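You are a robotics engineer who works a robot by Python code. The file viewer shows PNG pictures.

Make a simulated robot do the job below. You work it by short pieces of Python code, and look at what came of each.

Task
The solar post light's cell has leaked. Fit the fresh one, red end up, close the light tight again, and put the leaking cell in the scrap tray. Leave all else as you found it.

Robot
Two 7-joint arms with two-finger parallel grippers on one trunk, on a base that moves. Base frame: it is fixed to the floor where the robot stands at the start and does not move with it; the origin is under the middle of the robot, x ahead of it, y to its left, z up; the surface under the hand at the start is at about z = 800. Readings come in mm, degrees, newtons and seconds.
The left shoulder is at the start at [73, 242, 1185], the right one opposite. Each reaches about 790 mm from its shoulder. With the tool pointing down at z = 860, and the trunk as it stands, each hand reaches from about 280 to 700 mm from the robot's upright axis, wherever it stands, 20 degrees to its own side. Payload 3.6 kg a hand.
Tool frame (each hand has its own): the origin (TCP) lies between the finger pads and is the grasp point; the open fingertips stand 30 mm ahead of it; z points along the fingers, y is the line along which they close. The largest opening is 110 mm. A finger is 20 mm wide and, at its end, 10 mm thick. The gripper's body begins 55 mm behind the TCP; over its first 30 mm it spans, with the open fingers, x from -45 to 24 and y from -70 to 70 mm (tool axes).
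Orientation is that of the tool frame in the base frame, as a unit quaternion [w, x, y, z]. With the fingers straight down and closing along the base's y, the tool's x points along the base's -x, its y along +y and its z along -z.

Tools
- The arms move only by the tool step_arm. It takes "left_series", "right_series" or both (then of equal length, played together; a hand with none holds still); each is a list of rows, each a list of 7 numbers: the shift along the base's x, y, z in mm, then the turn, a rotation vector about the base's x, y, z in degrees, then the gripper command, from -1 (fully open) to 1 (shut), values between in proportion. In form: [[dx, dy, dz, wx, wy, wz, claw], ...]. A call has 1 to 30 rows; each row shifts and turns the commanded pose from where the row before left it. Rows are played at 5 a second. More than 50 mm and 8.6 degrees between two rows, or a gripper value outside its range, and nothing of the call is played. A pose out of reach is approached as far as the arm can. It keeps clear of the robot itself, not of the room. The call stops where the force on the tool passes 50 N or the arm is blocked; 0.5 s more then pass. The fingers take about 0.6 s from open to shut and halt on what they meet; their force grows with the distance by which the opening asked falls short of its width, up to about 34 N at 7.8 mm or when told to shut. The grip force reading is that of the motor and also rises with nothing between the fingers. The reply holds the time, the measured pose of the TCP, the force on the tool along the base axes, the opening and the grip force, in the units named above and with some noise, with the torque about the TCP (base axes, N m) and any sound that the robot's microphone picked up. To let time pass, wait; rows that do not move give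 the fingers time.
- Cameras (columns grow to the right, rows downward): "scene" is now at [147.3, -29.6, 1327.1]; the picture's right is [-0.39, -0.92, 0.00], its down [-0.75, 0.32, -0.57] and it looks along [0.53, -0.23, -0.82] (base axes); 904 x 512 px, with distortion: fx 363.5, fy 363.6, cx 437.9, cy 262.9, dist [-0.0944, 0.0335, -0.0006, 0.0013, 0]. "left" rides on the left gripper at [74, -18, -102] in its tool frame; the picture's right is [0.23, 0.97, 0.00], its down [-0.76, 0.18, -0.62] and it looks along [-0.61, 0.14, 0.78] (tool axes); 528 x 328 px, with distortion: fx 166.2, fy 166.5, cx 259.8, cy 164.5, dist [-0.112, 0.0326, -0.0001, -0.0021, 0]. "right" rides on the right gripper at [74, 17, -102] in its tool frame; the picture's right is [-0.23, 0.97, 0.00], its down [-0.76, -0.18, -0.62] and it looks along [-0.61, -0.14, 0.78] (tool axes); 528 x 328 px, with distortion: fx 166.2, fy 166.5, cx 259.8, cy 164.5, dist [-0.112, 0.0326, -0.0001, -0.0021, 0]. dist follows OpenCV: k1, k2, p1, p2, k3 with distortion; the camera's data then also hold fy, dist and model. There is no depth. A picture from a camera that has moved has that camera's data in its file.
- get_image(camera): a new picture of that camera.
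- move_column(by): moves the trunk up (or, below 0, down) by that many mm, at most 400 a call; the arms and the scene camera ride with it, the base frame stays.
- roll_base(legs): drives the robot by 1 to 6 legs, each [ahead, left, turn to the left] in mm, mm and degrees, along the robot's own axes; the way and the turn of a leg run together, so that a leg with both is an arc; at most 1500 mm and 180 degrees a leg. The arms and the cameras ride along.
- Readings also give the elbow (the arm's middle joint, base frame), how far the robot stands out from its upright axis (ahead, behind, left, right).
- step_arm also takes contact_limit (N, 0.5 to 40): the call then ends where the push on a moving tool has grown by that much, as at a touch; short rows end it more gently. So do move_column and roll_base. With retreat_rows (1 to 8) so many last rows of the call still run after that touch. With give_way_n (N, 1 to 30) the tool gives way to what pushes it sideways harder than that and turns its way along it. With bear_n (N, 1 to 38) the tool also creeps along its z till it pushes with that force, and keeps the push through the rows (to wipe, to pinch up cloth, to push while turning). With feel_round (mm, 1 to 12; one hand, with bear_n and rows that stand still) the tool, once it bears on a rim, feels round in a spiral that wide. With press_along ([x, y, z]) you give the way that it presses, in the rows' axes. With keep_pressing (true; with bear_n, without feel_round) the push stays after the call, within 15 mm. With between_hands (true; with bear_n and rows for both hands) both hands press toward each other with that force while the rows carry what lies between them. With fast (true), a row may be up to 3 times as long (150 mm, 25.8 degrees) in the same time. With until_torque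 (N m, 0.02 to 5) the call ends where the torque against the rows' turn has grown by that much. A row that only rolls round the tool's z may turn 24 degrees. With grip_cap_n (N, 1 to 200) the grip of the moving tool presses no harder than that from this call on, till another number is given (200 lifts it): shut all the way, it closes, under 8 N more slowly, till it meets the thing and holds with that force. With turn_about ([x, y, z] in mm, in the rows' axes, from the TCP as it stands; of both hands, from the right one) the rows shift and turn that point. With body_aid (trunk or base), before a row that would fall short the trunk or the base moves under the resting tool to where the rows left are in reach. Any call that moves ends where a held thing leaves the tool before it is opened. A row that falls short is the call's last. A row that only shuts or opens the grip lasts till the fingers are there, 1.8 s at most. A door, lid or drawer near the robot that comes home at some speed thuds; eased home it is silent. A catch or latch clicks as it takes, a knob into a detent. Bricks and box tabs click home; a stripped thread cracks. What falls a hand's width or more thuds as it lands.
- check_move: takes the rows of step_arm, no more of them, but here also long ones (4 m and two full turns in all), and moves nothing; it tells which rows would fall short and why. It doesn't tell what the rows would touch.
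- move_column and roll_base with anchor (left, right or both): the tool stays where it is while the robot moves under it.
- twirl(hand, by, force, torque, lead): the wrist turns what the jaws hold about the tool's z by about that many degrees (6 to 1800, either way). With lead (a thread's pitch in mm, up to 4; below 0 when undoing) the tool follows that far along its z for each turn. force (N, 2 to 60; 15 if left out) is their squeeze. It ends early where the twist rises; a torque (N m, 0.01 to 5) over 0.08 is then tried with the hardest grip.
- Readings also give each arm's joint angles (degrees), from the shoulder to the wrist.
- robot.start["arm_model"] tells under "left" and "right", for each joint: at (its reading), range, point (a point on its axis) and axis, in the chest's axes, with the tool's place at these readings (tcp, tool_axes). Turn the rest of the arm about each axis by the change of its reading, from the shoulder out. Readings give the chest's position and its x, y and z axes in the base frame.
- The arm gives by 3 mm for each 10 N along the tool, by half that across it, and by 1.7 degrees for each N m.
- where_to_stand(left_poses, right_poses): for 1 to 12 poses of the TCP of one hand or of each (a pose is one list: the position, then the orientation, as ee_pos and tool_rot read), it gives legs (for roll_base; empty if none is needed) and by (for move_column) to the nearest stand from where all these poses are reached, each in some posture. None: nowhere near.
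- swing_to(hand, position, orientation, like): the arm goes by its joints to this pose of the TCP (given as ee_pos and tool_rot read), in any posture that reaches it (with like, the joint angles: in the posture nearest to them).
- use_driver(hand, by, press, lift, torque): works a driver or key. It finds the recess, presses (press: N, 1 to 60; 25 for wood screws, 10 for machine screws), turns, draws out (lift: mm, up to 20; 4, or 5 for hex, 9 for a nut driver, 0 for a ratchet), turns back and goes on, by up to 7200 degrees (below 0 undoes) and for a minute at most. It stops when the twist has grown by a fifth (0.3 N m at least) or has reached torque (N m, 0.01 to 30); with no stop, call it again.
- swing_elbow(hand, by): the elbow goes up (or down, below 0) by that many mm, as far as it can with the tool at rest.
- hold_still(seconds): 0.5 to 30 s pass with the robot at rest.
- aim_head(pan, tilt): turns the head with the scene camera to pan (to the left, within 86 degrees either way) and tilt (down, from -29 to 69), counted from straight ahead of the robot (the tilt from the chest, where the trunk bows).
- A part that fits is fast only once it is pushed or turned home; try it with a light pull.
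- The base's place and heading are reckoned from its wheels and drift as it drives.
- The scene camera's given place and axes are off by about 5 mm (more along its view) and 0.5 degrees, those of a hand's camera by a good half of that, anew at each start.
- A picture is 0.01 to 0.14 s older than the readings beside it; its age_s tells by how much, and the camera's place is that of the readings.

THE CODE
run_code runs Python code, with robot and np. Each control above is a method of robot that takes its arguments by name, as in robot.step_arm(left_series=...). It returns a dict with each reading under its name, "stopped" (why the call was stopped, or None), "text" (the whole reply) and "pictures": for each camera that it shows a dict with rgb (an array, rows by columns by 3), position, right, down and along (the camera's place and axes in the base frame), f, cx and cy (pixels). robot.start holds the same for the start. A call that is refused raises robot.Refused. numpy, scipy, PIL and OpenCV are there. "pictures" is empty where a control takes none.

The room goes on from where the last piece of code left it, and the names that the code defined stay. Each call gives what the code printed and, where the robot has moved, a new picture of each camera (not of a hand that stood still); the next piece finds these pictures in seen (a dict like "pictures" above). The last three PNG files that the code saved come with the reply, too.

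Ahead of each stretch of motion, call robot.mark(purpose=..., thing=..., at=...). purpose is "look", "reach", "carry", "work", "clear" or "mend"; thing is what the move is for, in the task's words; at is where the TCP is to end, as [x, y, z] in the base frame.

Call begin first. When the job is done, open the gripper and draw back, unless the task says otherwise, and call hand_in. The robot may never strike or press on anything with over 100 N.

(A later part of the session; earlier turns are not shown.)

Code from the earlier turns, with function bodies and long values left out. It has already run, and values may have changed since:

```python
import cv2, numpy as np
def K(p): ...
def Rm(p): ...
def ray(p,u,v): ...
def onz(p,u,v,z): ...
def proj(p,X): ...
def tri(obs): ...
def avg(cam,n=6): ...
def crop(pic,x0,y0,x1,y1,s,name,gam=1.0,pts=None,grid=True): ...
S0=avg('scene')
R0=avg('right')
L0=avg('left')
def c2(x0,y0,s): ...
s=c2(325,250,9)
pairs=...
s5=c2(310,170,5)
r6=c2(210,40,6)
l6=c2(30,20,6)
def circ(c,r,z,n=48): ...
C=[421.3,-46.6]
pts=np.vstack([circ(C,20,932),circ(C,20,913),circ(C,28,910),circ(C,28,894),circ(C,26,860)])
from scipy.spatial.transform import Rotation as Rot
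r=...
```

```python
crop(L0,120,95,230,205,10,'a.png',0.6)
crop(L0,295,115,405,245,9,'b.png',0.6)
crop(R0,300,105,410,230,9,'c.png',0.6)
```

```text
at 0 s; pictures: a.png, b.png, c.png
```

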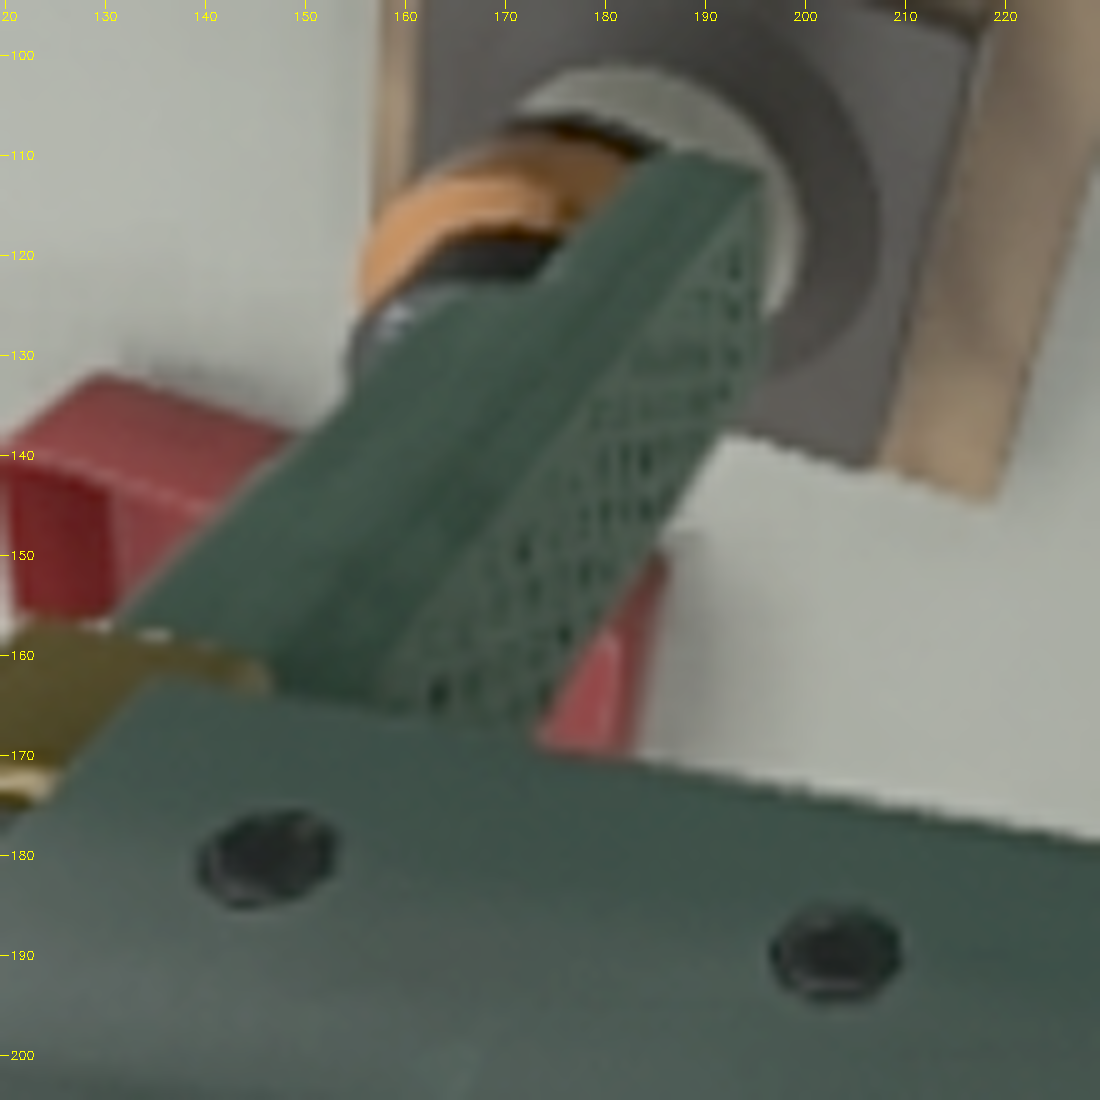

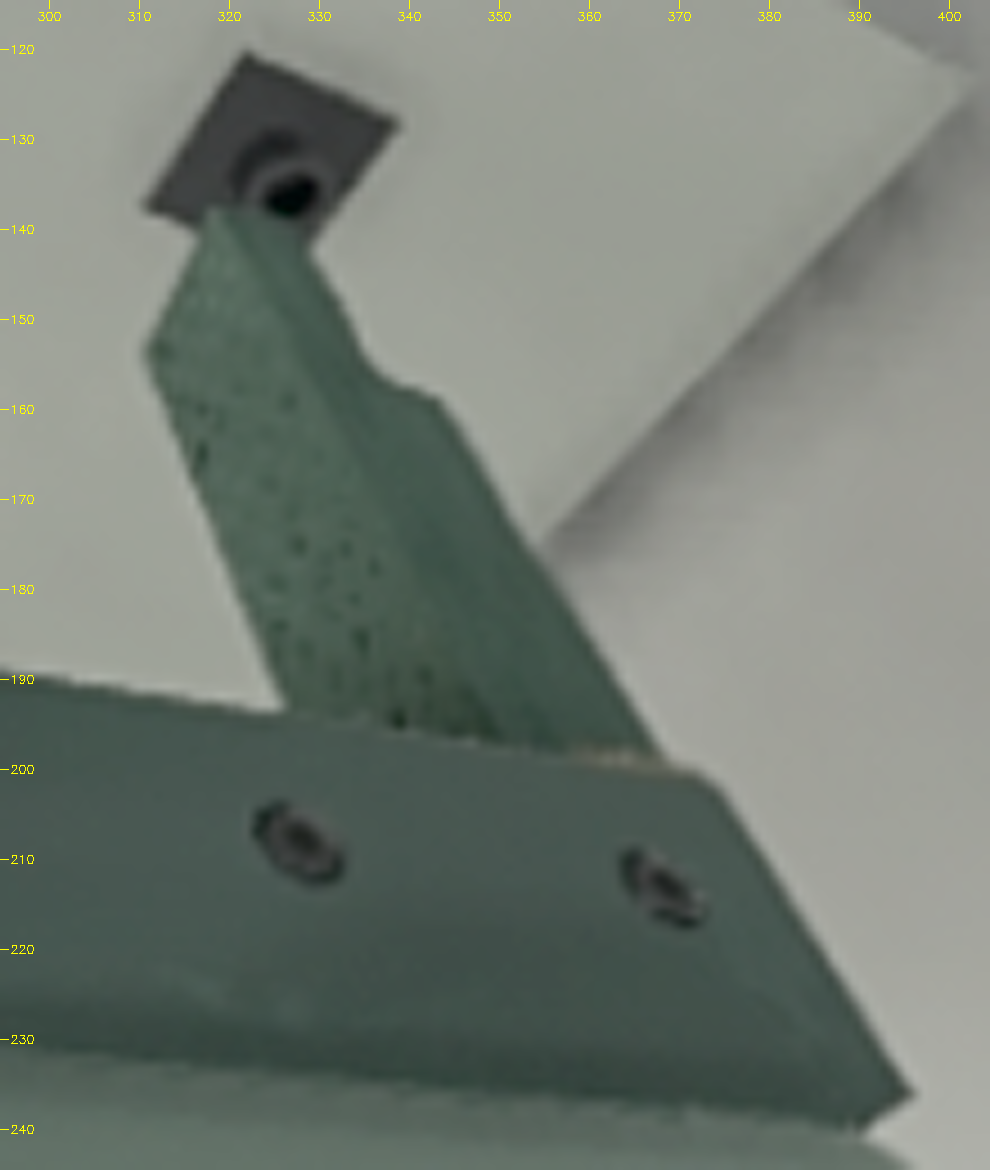

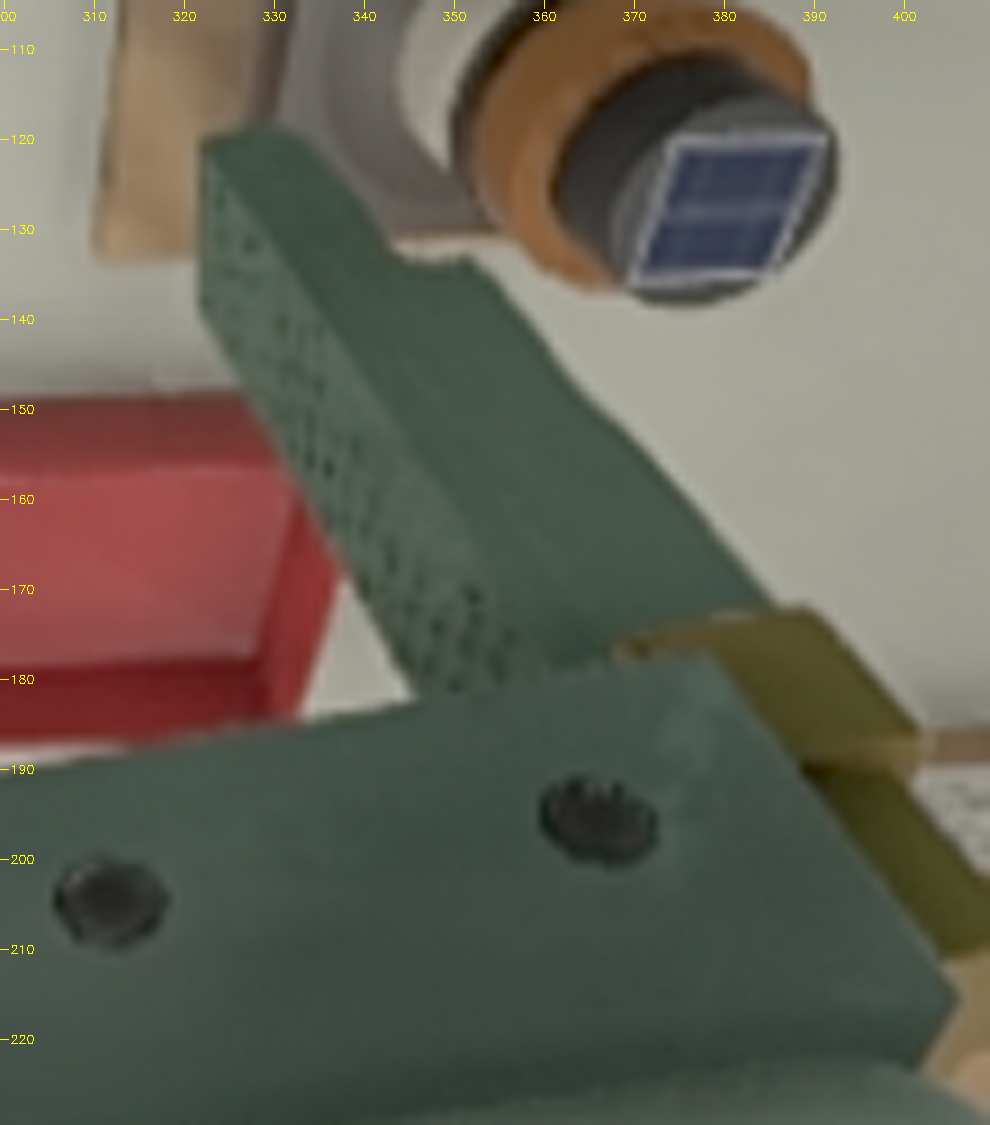

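```python
crop(R0,115,135,225,260,9,'a.png',0.6)
crop(S0,455,135,605,260,8,'b.png',0.6)
crop(S0,170,235,330,335,8,'c.png',0.6)
```

```text
at 0 s; pictures: a.png, b.png, c.png
```

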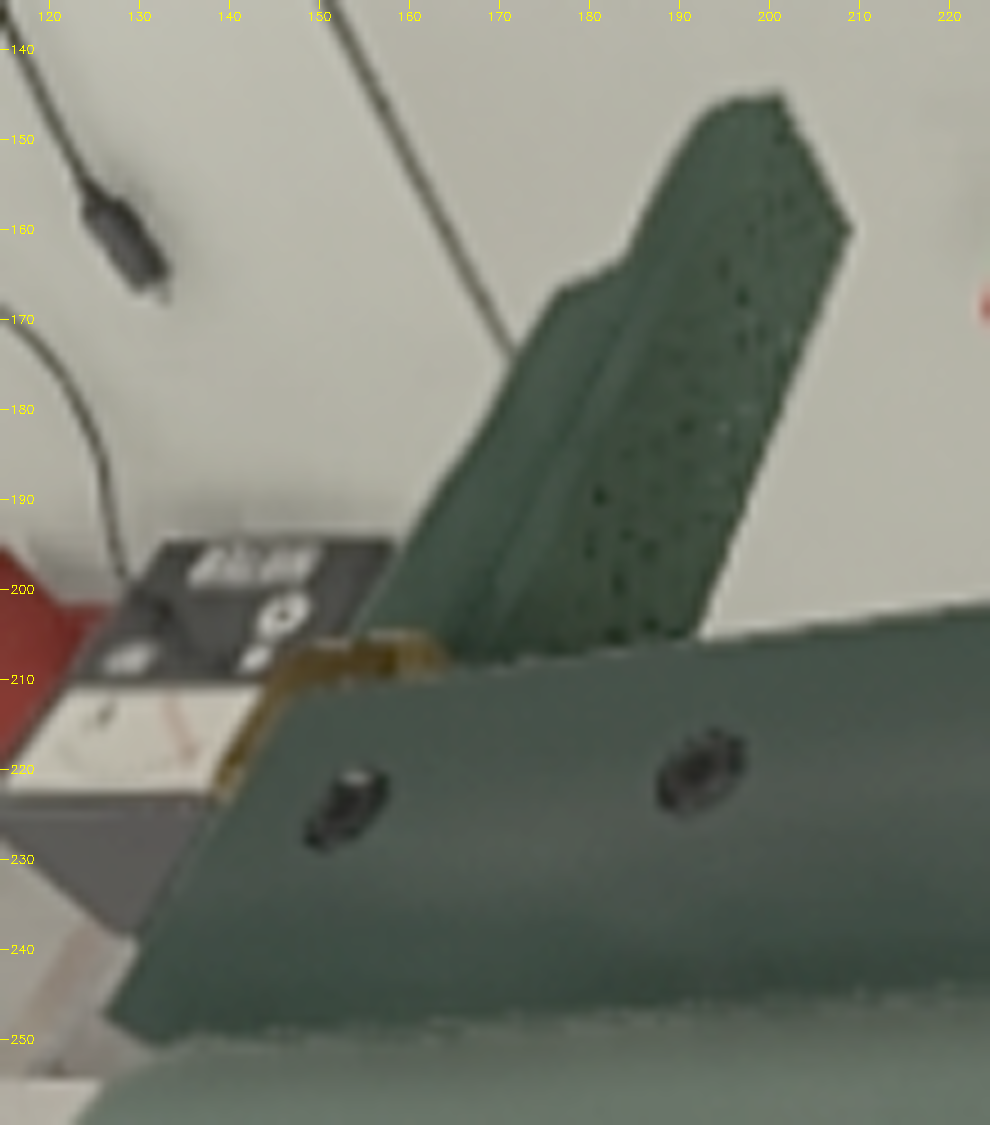

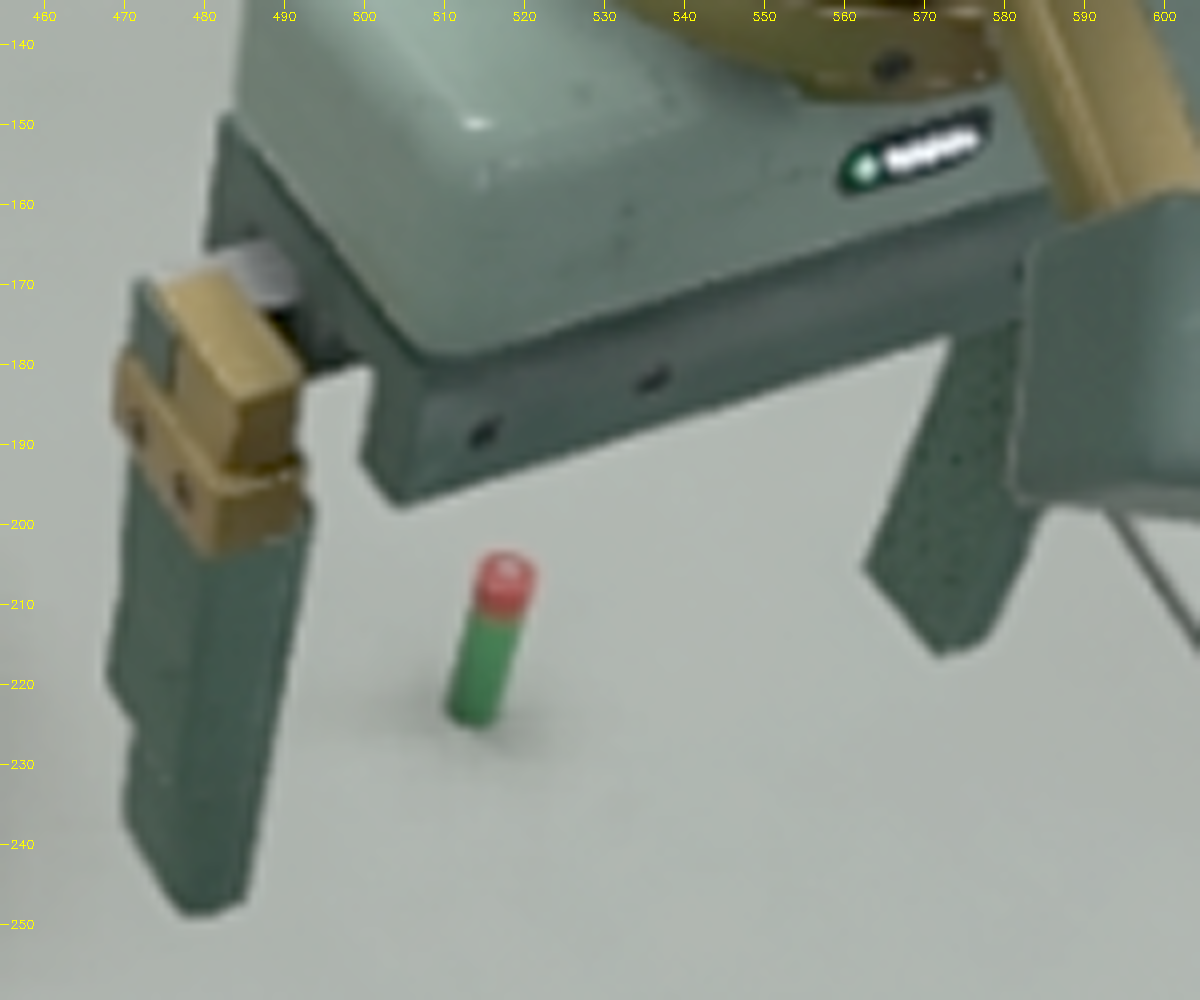

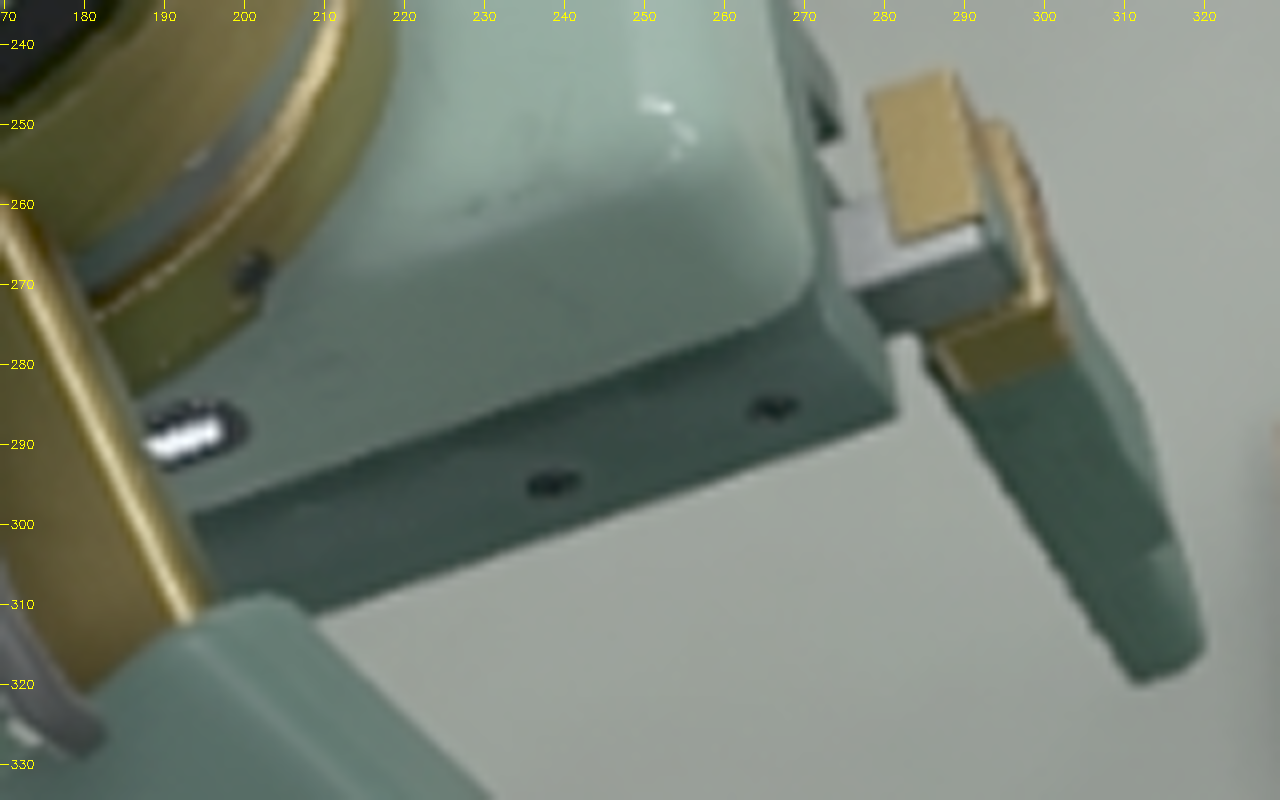

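```python
from scipy.optimize import least_squares
def Q2R(q): return Rot.from_quat([q[1],q[2],q[3],q[0]]).as_matrix()
def pose(r,h): return np.array(r[h+'_ee_pos'],float),Q2R(r[h+'_tool_rot'])
st=robot.start
def corr(p,c):
    R=Rm(p); q=dict(p); q['position']=np.array(p['position'])+R.T@c[:3]
    R2=Rot.from_rotvec(np.radians(c[3:])).as_matrix()@R
    q['right'],q['down'],q['along']=R2; return q
S0['cam']='scene';L0['cam']='left';R0['cam']='right'
TL=pose(st,'left');TR=pose(st,'right')
GO=[] # gripper obs: pic, toolpose, width, feature, uv
def g(pic,T,w,f,d): 
    for k,v in d.items(): GO.append((pic,T,w,k,f(*v)))
g(L0,TL,110,c2(120,95,10),{'t+-':(764,172),'t--':(763,362),'s-2':(268,859),'s-1':(836,954)})
g(L0,TL,110,c2(295,115,9),{'t++':(211,205),'t-+':(142,352),'s+1':(299,843),'s+2':(662,888)})
g(R0,TR,110,c2(300,105,9),{'t++':(200,141),'t-+':(199,311),'s+1':(110,902),'s+2':(599,821)})
g(R0,TR,110,c2(115,135,9),{'t+-':(780,89),'t--':(855,230),'s-1':(701,772),'s-2':(347,809)})
g(S0,TR,110,c2(455,135,8),{'t++':(246,901),'t+-':(938,659),'t--':(861,568),'s+2':(485,433),'s+1':(653,379)})
g(S0,TL,110,c2(170,235,8),{'t+-':(1136,687),'s-2':(774,408),'s-1':(553,484)})
WO=[]
def w(pic,f,d):
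    for k,v in d.items(): WO.append((pic,k,f(*v)))
I=lambda a,b:(a,b)
for k,(a,b) in pairs.items(): w(S0,c2(325,250,9),{k:a}); w(R0,c2(305,55,11),{k:b})
w(S0,I,{'cell_top':(517.9,205.6)});w(R0,I,{'cell_top':(226.3,168.9)});w(L0,I,{'cell_top':(44.6,127.2)})
for k,(a,b,c) in {'new_nl':((828,792),(428,226),(553,196)),'new_nr':((972,757),(280,236),(361,121)),'new_fl':((784,659),(431,373),(571,358)),'new_hole':((884,682),(359,317),(432,256))}.items():
    w(S0,s5,{k:a});w(R0,r6,{k:b});w(L0,l6,{k:c})
w(L0,l6,{'board_nl':(1246,393),'board_nr':(785,218),'base_nl':(1133,464),'base_nr':(801,363)})
w(S0,c2(150,340,9),{'h2_hole':(303,416),'h2_nl':(190,626),'h2_nr':(501,561),'h2_fr':(523,273)})
w(L0,c2(295,115,9),{'h2_hole':(293,195),'h2_nl':(403,123),'h2_nr':(246,51),'h2_fr':(141,208)})
def gfeat(k,wd,gp):
    sg={'+':1,'-':-1}
    if k[0]=='t': return np.array([sg[k[1]]*gp[0],sg[k[2]]*(wd/2+gp[6]),gp[1]])
    return np.array([gp[2],sg[k[1]]*gp[3+int(k[2])],gp[3]])
CI={'scene':0,'left':1,'right':2}
def BA(verbose=True,extra=None):
    global CC,GP,WP
    names=sorted({k for _,k,_ in WO})
    X0=[tri([(p,*uv) for p,kk,uv in WO if kk==k])[0] for k in names]
    gp0=np.array([10,30,24,-47,25,50,0.]);gs=np.array([1,1,1,10,10,10,.3])
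    def res(x,split=False):
        cc=x[:18].reshape(3,6);gp=x[18:25];W=dict(zip(names,x[25:].reshape(-1,3)));o=[]
        for p,T,wd,k,uv in GO: o.append(proj(corr(p,cc[CI[p['cam']]]),T[0]+T[1]@gfeat(k,wd,gp))[0]-uv)
        for p,k,uv in WO: o.append(proj(corr(p,cc[CI[p['cam']]]),W[k])[0]-uv)
        if split: return o
        pr=[cc[0]/[4,4,7,.5,.5,.5],cc[1]/[2.5,2.5,3.5,.4,.4,.4],cc[2]/[2.5,2.5,3.5,.4,.4,.4],(gp-gp0)/gs]
        return np.concatenate([np.ravel(o)/.35]+pr)
    sol=least_squares(res,np.concatenate([np.zeros(18),gp0,np.ravel(X0)]),loss='soft_l1',f_scale=2)
    x=sol.x;CC=x[:18].reshape(3,6);GP=x[18:25];WP=dict(zip(names,x[25:].reshape(-1,3)))
    o=res(x,True);print(CC,GP,'rms',np.sqrt(np.mean(np.square(o))))
    for lab,e in zip([(a[0]['cam'],a[3]) for a in GO]+[(a[0]['cam'],a[1]) for a in WO],o):
        if np.abs(e).max()>.7: print('  big',lab,e)
    if verbose:
        for k in names: print(k,WP[k])
def cal(p,cam=None): return corr(p,CC[CI[cam or p['cam']]])
BA()
print('panel centre',np.mean([WP[k] for k in WP if k.startswith('pan')],0))
```

```text
[[  3.1   -2.77 -12.04   0.64  -0.1   -0.04]
 [ -0.45   4.05   1.9    0.52   0.15  -0.21]
 [ -1.84  -5.47  -3.37   0.43   0.17   0.25]] [  9.51  30.4   23.28 -63.56  25.23  45.98   0.85] rms 0.26428178195962715
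  big ('scene', 'base_nl') [-0.3   0.73]
  big ('right', 'base_nr') [0.05 1.12]
  big ('left', 'base_nl') [-1.07  1.27]
base_nl [376.5    9.65 843.03]
base_nr [362.69 -88.36 841.93]
board_fr [ 480.64 -133.12  803.13]
board_nl [355.84  38.94 803.14]
board_nr [ 333.07 -109.44  800.82]
cell_top [ 510.23 -351.97  845.94]
h2_fr [438.38 231.71 796.23]
h2_hole [412.6  255.13 823.48]
h2_nl [394.94 286.57 802.01]
h2_nr [388.65 239.14 796.79]
new_fl [ 390.69 -190.58  796.84]
new_hole [ 361.44 -211.6   815.44]
new_nl [ 341.18 -183.04  796.95]
new_nr [ 333.4  -232.15  797.69]
pan_far_left [432.88 -35.89 931.2 ]
pan_far_right [429.15 -62.28 930.5 ]
pan_near_left [405.62 -31.53 931.38]
pan_near_right [402.06 -58.88 930.85]
panel centre [417.43 -47.15 930.98]
at 0 s; pictures: none, as the robot has not moved
```

```python
RD=np.diag([-1.,1,-1])
def Ryaw(a): return Rot.from_euler('z',a,degrees=True).as_matrix()@RD
def claw(wd): return float(np.clip(1-2*wd/110,-1,1))
def yaw_of(R): 
    M=R@RD.T; return np.degrees(np.arctan2(M[1,0],M[0,0]))
last=dict(st)
def show(r,hands=('left','right')):
    global last
    last=r
    print('t',r['time_s'],'stopped:',r['stopped'])
    for h in hands:
        p,R=pose(r,h)
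        print(h,p,'yaw %.1f'%yaw_of(R),'lean',np.degrees(R[:2,2]),'F',r[h+'_ft_force'],'T',r[h+'_wrist_torque'],'w',r[h+'_width'],'g',r[h+'_grasp_force'],'q',r[h+'_joint angles'])
    known=set(st.keys())
    for k in r:
        if k not in known: print(' ',k,r[k])
def path(p0,R0_,way,R1,g0,g1,n=None,vmax=36,wmax=7.5,blend=0):
    # polyline through way with rounded corners, eased in and out
    pts=np.vstack([p0]+[np.array(a,float) for a in way])
    dense=[pts[0]]
    for i in range(1,len(pts)):
        if i<len(pts)-1 and blend>0:
            a,b,c=pts[i-1],pts[i],pts[i+1]
            la,lc=np.linalg.norm(a-b),np.linalg.norm(c-b)
            A=b+(a-b)/la*min(blend,la*.5);Cc=b+(c-b)/lc*min(blend,lc*.5)
            for t in np.linspace(0,1,15): dense.append((1-t)**2*A+2*t*(1-t)*b+t*t*Cc)
        else: dense.append(pts[i])
    dense=np.array(dense);sl=np.r_[0,np.cumsum(np.linalg.norm(np.diff(dense,axis=0),axis=1)+1e-9)]
    rv=np.degrees(Rot.from_matrix(R1@R0_.T).as_rotvec())
    if n is None: n=int(max(3,np.ceil(1.5*sl[-1]/vmax),np.ceil(1.5*np.linalg.norm(rv)/wmax)))
    t=np.linspace(0,1,n+1);e=3*t*t-2*t**3
    Pp=np.array([np.interp(e*sl[-1],sl,dense[:,j]) for j in range(3)]).T
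    return [[*map(float,Pp[i+1]-Pp[i]),*map(float,rv*(e[i+1]-e[i])),float(g0+(g1-g0)*min(1,e[i+1]*1.3))] for i in range(n)]
rows=path(*TL,[[417.5,-47,1015],[417.5,-47,980]],Ryaw(-40),-1,claw(84),blend=50)
print(len(rows),robot.check_move(left_series=rows)['text'])
robot.mark(purpose='reach',thing="the post light's cap",at=[417.5,-47,980])
r=robot.step_arm(left_series=rows);show(r);print(r['text'])
L1=avg('left');L1['cam']='left';S1=avg('scene');S1['cam']='scene';R1=avg('right');R1['cam']='right';T1=pose(r,'left');W1=r['left_width'];r1=r
crop(L1,170,50,350,200,7,'a.png',0.7)
crop(S1,300,180,450,380,6,'b.png',0.7)
```

```text
8 every row is in reach
t 2.9 stopped: None
left [415.8 -46.5 981.4] yaw -40.0 lean [-0.03  0.25] F [0.8, 0.5, -0.3] T [0.05, -0.02, -0.03] w 84.0 g 0.0 q [101.0, 4.9, -95.3, 95.0, -119.7, 102.6, -162.2]
right [ 344.  -225.1 1059.3] yaw 0.1 lean [-0.11 -0.11] F [0.4, 0.4, 0.2] T [-0.01, -0.01, 0.01] w 109.9 g 0.1 q [102.9, 59.6, -80.2, 135.9, -119.9, 121.0, -144.1]
  left joints allow a turn about the tool's z of [10.0, -360.0]
time_s: 2.9
left_ee_pos: [415.8, -46.5, 981.4]
left_tool_rot: [-0.001, 0.342, 0.94, 0.002]
left_ft_force: [0.8, 0.5, -0.3]
left_wrist_torque: [0.05, -0.02, -0.03]
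left_width: 84.0
left_grasp_force: 0.0
left_joint angles: [101.0, 4.9, -95.3, 95.0, -119.7, 102.6, -162.2]
left_elbow: [385.9, 241.0, 1196.0]
right_ee_pos: [344.0, -225.1, 1059.3]
right_tool_rot: [-0.001, -0.001, 1.0, -0.001]
right_ft_force: [0.4, 0.4, 0.2]
right_wrist_torque: [-0.01, -0.01, 0.01]
right_width: 109.9
right_grasp_force: 0.1
right_joint angles: [102.9, 59.6, -80.2, 135.9, -119.9, 121.0, -144.1]
right_elbow: [254.9, -493.1, 1207.8]
left joints allow a turn about the tool's z of: [10.0, -360.0]
trunk travel left (down, up): [-301.0, 462.0]
robot x, y, heading: [-0.2, -1.3, -0.0]
stands out: [475.0, 270.0, 306.0, 561.0]
chest position: [52.2, -1.0, 1187.8]
chest axes: [[0.9892, 0.0, -0.1466], [0.0, 1.0, 0.0001], [0.1466, -0.0001, 0.9892]]
head pan, tilt: [-23.3, 55.0]
at 3 s; pictures: scene, left, a.png, b.png
```

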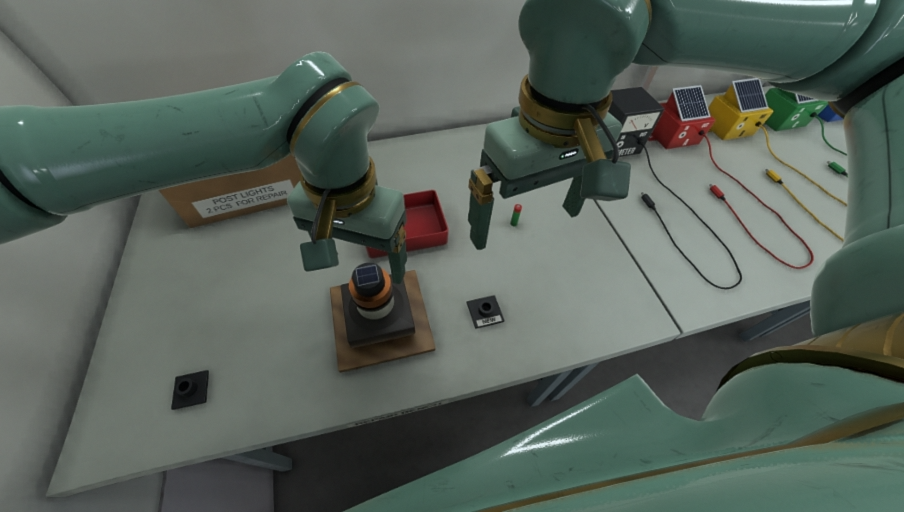

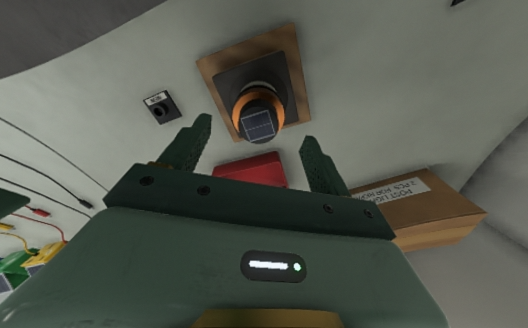

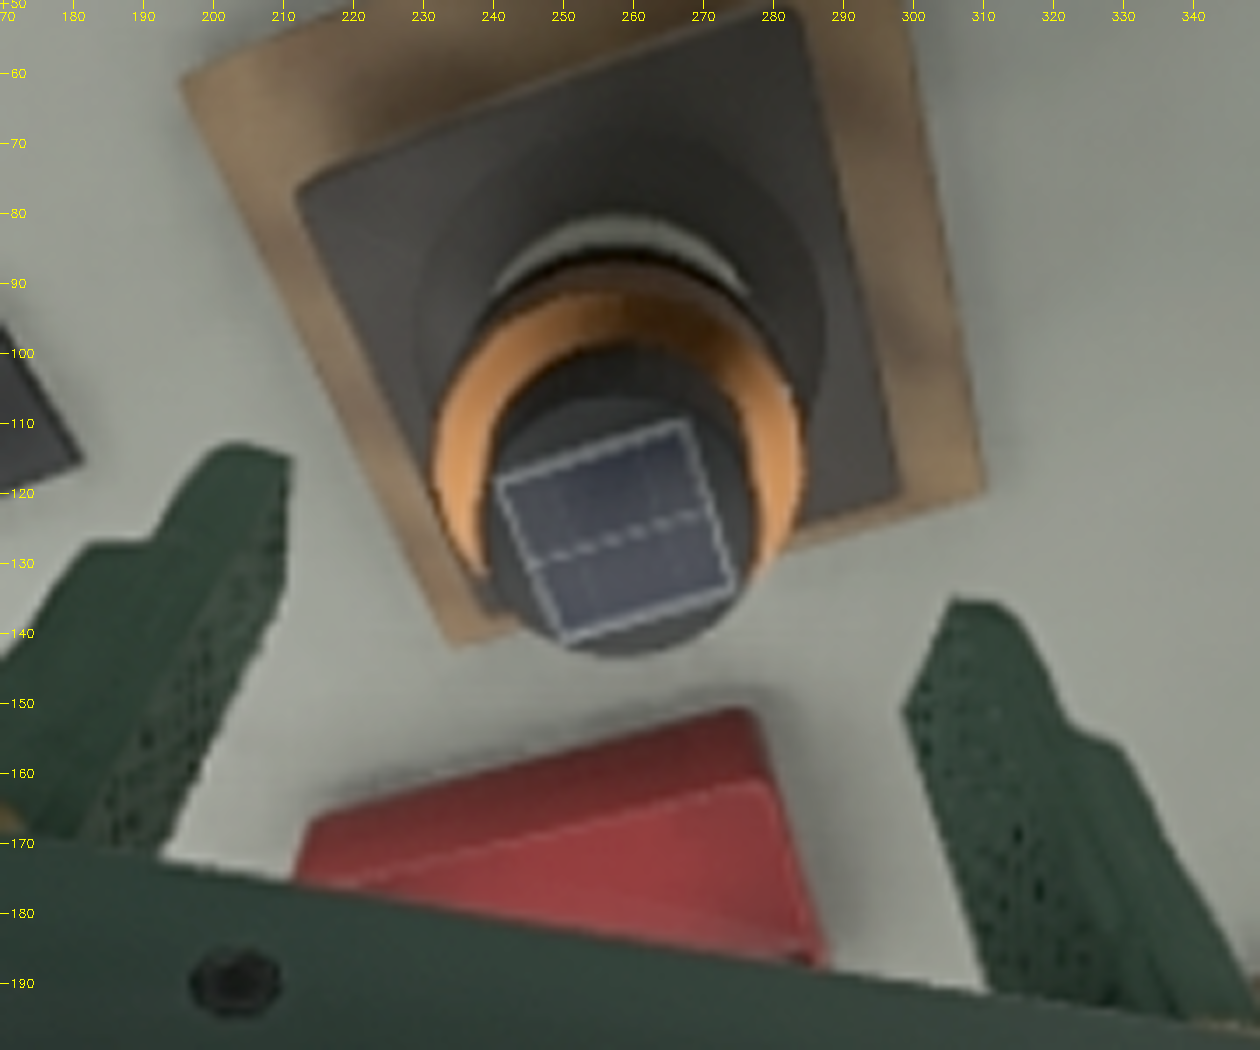

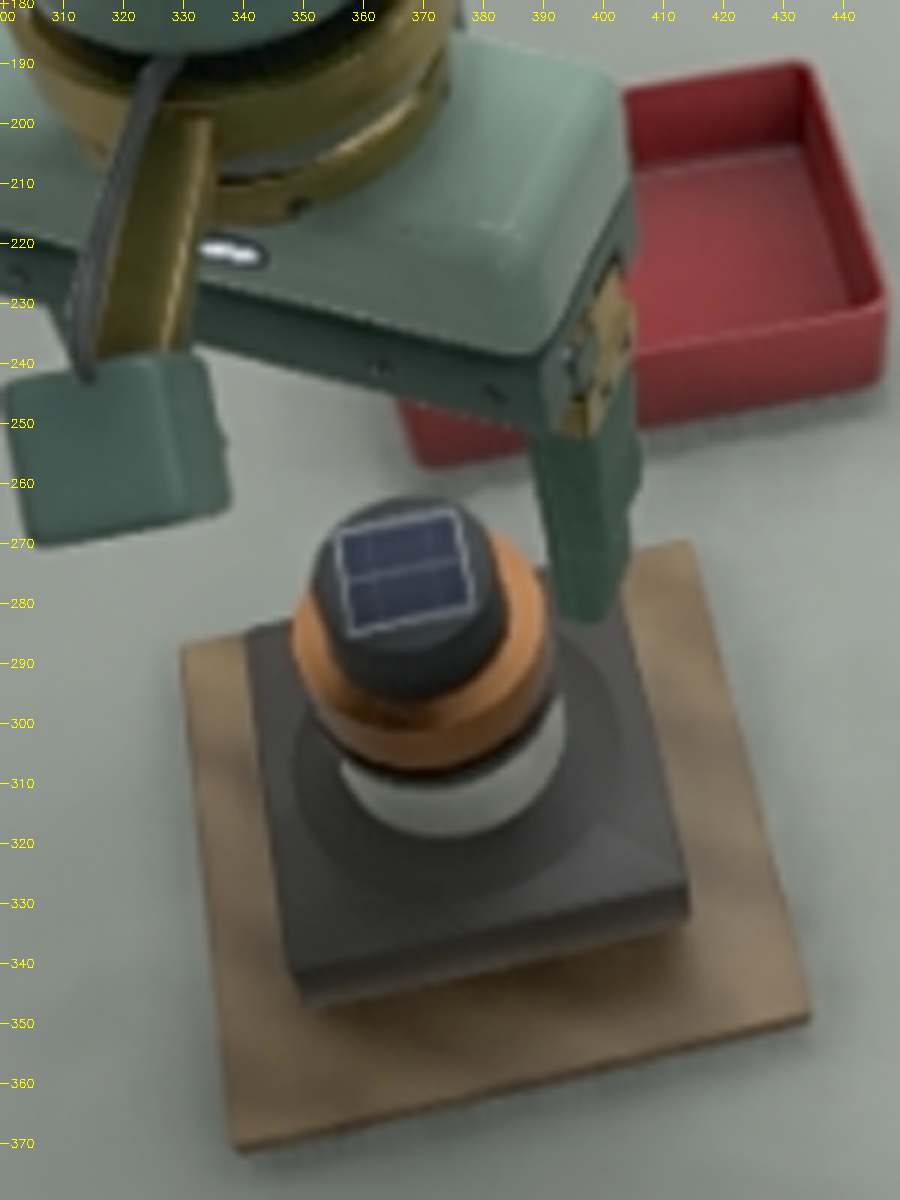

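```python
def rel(p,T): return T[1].T@(p['position']-T[0]), T[1].T@p['along']*1000
print(rel(L0,TL),rel(L1,T1));print(rel(R0,TR),rel(R1,pose(r1,'right')));print(S0['position'],S1['position'],S0['along']*1000,S1['along']*1000)
f=c2(170,50,7)
w(L1,f,{'pan_near_right':(497,480),'pan_near_left':(685,421),'pan_far_left':(733,590),'pan_far_right':(565,642),'board_nr':(178,83),'board_fr':(452,650),'board_fl':(989,491),'base_nr':(294,195)})
w(S0,c2(325,250,9),{'board_fl':(44,337)}); w(L0,c2(120,95,10),{'board_fl':(996,505)})
g(L1,T1,84,f,{'t+-':(294,457),'t--':(286,592),'t++':(952,597),'t-+':(900,709)})
g(S1,T1,84,c2(300,180,6),{'s-2':(494,393),'s-1':(378,369),'s+2':(19,273)})
BA()
PC=np.mean([WP[k] for k in WP if k.startswith('pan')],0);print('panel centre',PC)
C=PC[:2]
pts=np.vstack([circ(C,20.5,PC[2]-1),circ(C,20.5,908),circ(C,29,908),circ(C,29,891),circ(C,29,883),circ(C,28,853)])
crop(cal(S0),335,250,415,330,13,'a.png',0.7,proj(cal(S0),pts))
crop(cal(R0),335,85,400,150,16,'b.png',0.7,proj(cal(R0),pts))
crop(cal(L1),220,70,300,150,13,'c.png',0.7,proj(cal(L1),pts))
```

```text
(array([  76.27,  -15.85, -103.4 ]), array([-605.61,  144.61,  782.5 ])) (array([  75.26,  -16.32, -103.41]), array([-605.72,  140.37,  783.17]))
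(array([  71.16,   17.94, -103.44]), array([-606.22, -141.65,  782.48])) (array([  71.27,   17.84, -103.29]), array([-607.38, -141.65,  781.57]))
[ 147.3  -29.6 1327.1] [ 147.   -29.6 1327.6] [ 526.9 -226.6 -819.2] [ 526.9 -226.5 -819.1]
[[  2.95  -3.47 -12.51   0.76  -0.16   0.  ]
 [ -0.45   4.34   1.15   0.28   0.03  -0.18]
 [ -1.93  -5.28  -4.04   0.32   0.16   0.25]] [  9.53  30.54  23.63 -64.08  25.24  46.01   1.08] rms 0.3655711736003588
  big ('left', 't--') [-0.07  0.95]
  big ('left', 't+-') [ 0.78 -0.44]
  big ('left', 't--') [ 0.72 -0.37]
  big ('left', 't++') [ 1.15 -0.5 ]
  big ('left', 't-+') [1.22 0.14]
  big ('scene', 's+2') [-0.7   0.25]
  big ('scene', 'base_nl') [-0.34  0.74]
  big ('right', 'base_nr') [0.13 0.86]
  big ('left', 'board_nr') [-0.74  0.13]
  big ('left', 'base_nl') [-1.3   1.57]
  big ('left', 'base_nr') [-0.79 -0.53]
  big ('left', 'board_nr') [ 0.95 -0.29]
  big ('left', 'base_nr') [ 0.87 -0.12]
base_nl [375.44   9.56 843.88]
base_nr [360.94 -88.61 843.97]
board_fl [503.99  15.57 802.49]
board_fr [ 478.66 -133.21  805.52]
board_nl [354.58  38.86 803.96]
board_nr [ 331.56 -109.73  803.05]
cell_top [ 510.01 -352.44  845.07]
h2_fr [428.15 223.44 813.46]
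h2_hole [405.12 248.   836.29]
h2_nl [389.21 280.37 812.43]
h2_nr [383.11 234.01 807.26]
new_fl [ 389.61 -190.49  797.18]
new_hole [ 360.4  -211.5   815.93]
new_nl [ 340.02 -182.93  797.64]
new_nr [ 332.26 -232.01  798.37]
pan_far_left [431.54 -36.46 932.7 ]
pan_far_right [427.8  -62.89 932.46]
pan_near_left [405.02 -31.79 932.28]
pan_near_right [401.05 -59.09 931.9 ]
panel centre [416.35 -47.56 932.33]
at 3 s; pictures: a.png, b.png, c.png
```

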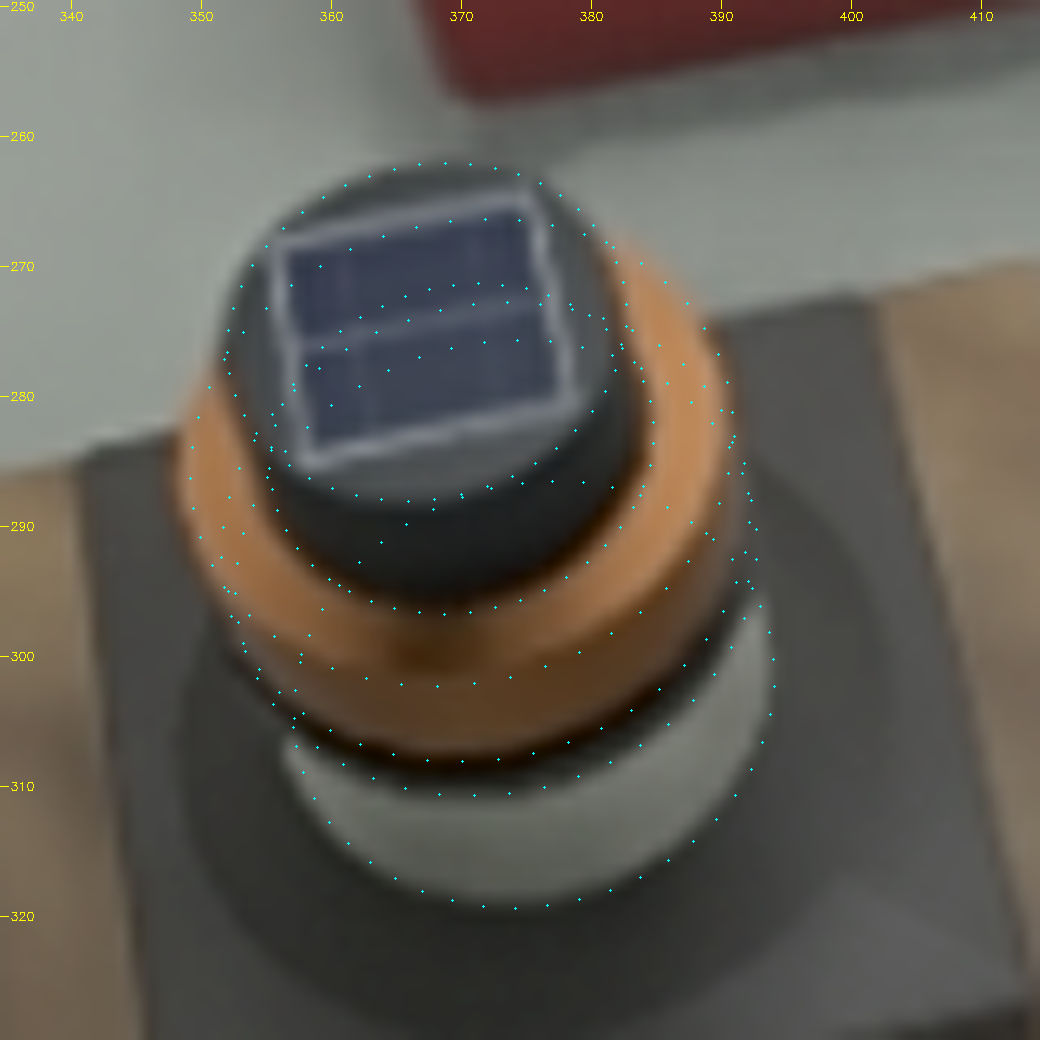

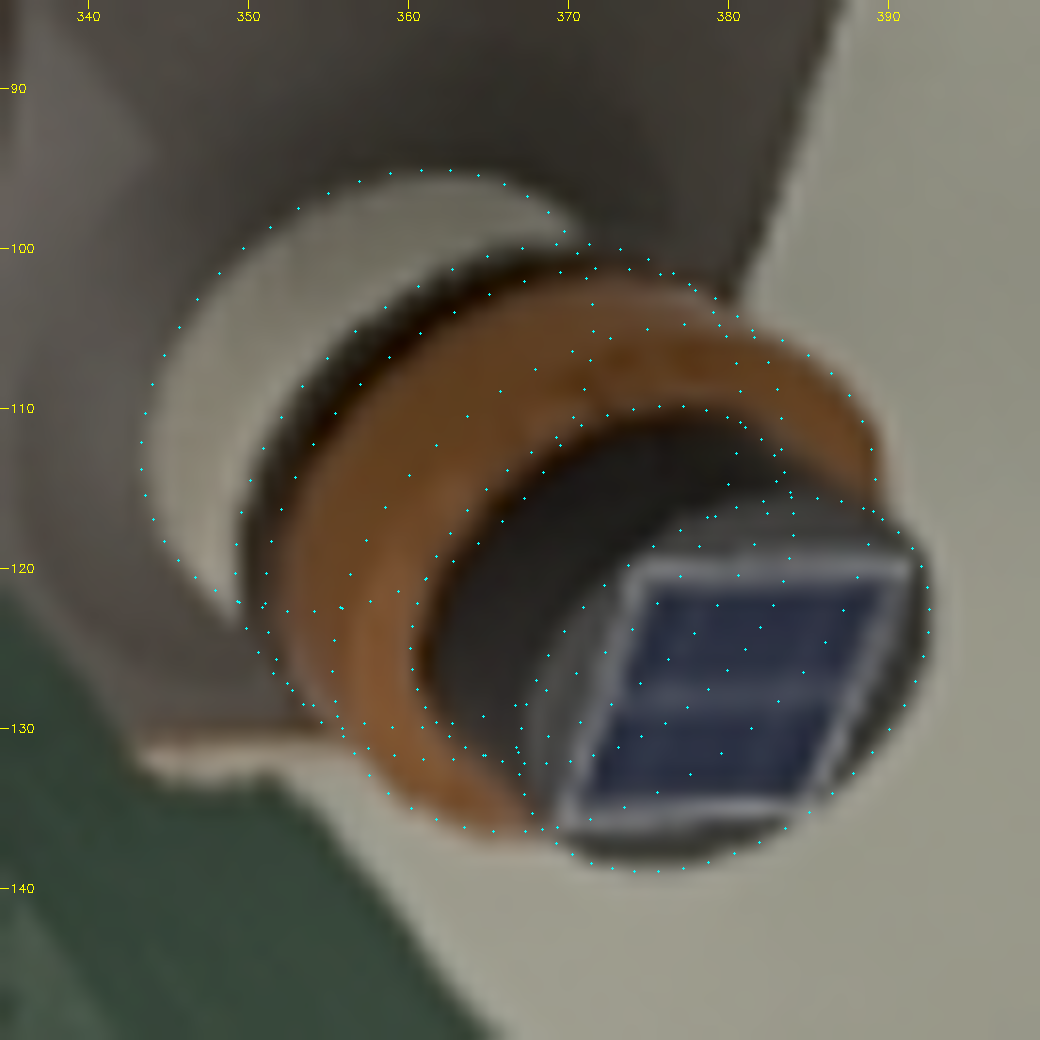

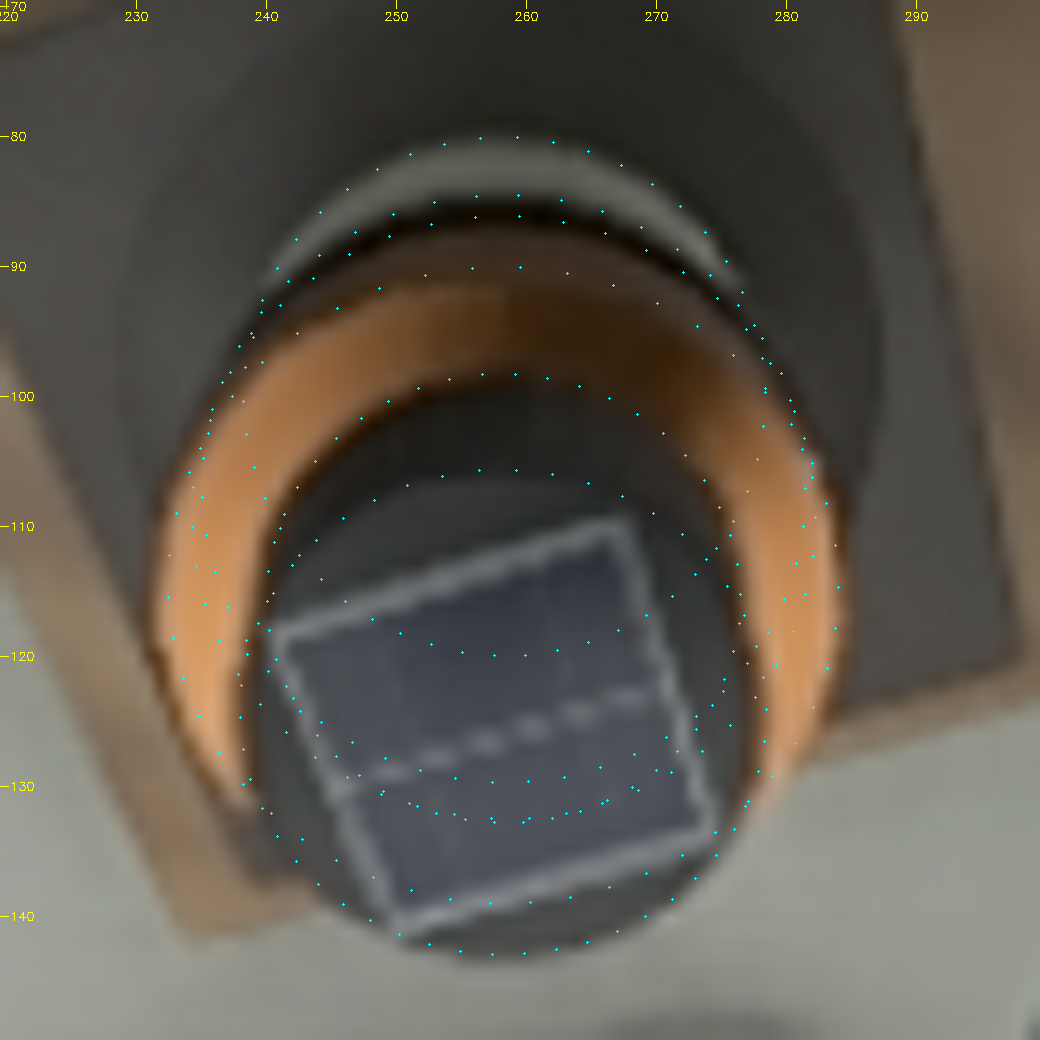

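```python
MOUNT={'left':(TL[1].T@(L0['position']-TL[0]),TL[1].T@Rm(L0).T),'right':(TR[1].T@(R0['position']-TR[0]),TR[1].T@Rm(R0).T)}
def toolpose(p,h):
    t,M=MOUNT[h]; R=Rm(p).T@M.T; return np.array(p['position'])-R@t,R
def now(h):
    return toolpose(robot.get_image(camera=h)['pictures'][h],h)
T1n=toolpose(L1,'left');print(T1n[0],yaw_of(T1n[1]),np.degrees(T1n[1][:2,2]))
GO=[(p,(T1n if T is T1 else T),wd,k,uv) for p,T,wd,k,uv in GO]
WO=[a for a in WO if not a[1].startswith('base')]
BA()
PC=np.mean([WP[k] for k in WP if k.startswith('pan')],0);print('panel centre',PC)
def A(cam,n=5):
    p=avg(cam,n);p['cam']=cam;return p
```

```text
[415.93 -47.92 981.32] -40.19901498949413 [-0.14  0.16]
[[  2.81  -1.9  -12.25   0.5   -0.2   -0.1 ]
 [ -0.12   3.89   0.83   0.56   0.27  -0.18]
 [ -2.05  -5.69  -4.41   0.5    0.11   0.21]] [  9.56  30.55  23.96 -64.23  25.28  46.07   1.17] rms 0.268085130060876
  big ('left', 't--') [0.31 0.72]
  big ('scene', 's-1') [ 1.11 -0.75]
  big ('left', 'board_nr') [-0.79  0.02]
  big ('left', 'board_nr') [ 1.11 -0.24]
board_fl [503.72  14.38 805.19]
board_fr [ 477.97 -133.51  808.66]
board_nl [355.18  38.12 805.78]
board_nr [ 332.05 -109.93  804.79]
cell_top [ 508.63 -351.35  848.65]
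h2_fr [431.85 224.48 809.71]
h2_hole [407.2  247.79 835.3 ]
h2_nl [391.24 279.96 811.71]
h2_nr [385.4  233.96 805.77]
new_fl [ 389.79 -190.49  799.41]
new_hole [ 360.58 -211.39  817.9 ]
new_nl [ 340.45 -182.93  799.45]
new_nr [ 332.61 -231.8   800.3 ]
pan_far_left [431.23 -36.85 933.99]
pan_far_right [427.56 -63.19 933.65]
pan_near_left [404.85 -32.15 933.46]
pan_near_right [400.91 -59.34 932.97]
panel centre [416.14 -47.88 933.52]
at 3 s; pictures: none, as the robot has not moved
```

```python
T=now('left')
tgt=[416.2,-47.8,927.3]
robot.mark(purpose='reach',thing="the post light's cap",at=tgt)
rows=path(*T,[tgt],Ryaw(-40),claw(84),claw(72),n=5)+[[0,0,0,0,0,0,1]]
r=robot.step_arm(left_series=rows);show(r,['left']);print(now('left')[0])
L2=A('left');S2=A('scene');R2=A('right')
crop(L2,170,50,350,200,7,'a.png',0.7)
crop(S2,300,220,450,380,6,'b.png',0.7)
crop(R2,300,55,450,185,7,'c.png',0.7)
```

```text
t 5.4 stopped: None
left [416.1 -46.5 927.4] yaw -39.5 lean [ 0.21 -0.44] F [1.1, -0.5, -0.3] T [-0.13, 0.06, 0.04] w 56.4 g 34.5 q [95.4, 4.7, -99.0, 94.0, -123.4, 96.8, -158.9]
  left joints allow a turn about the tool's z of [20.0, -350.0]
[416.33 -48.54 927.81]
at 5 s; pictures: scene, left, a.png, b.png, c.png
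```

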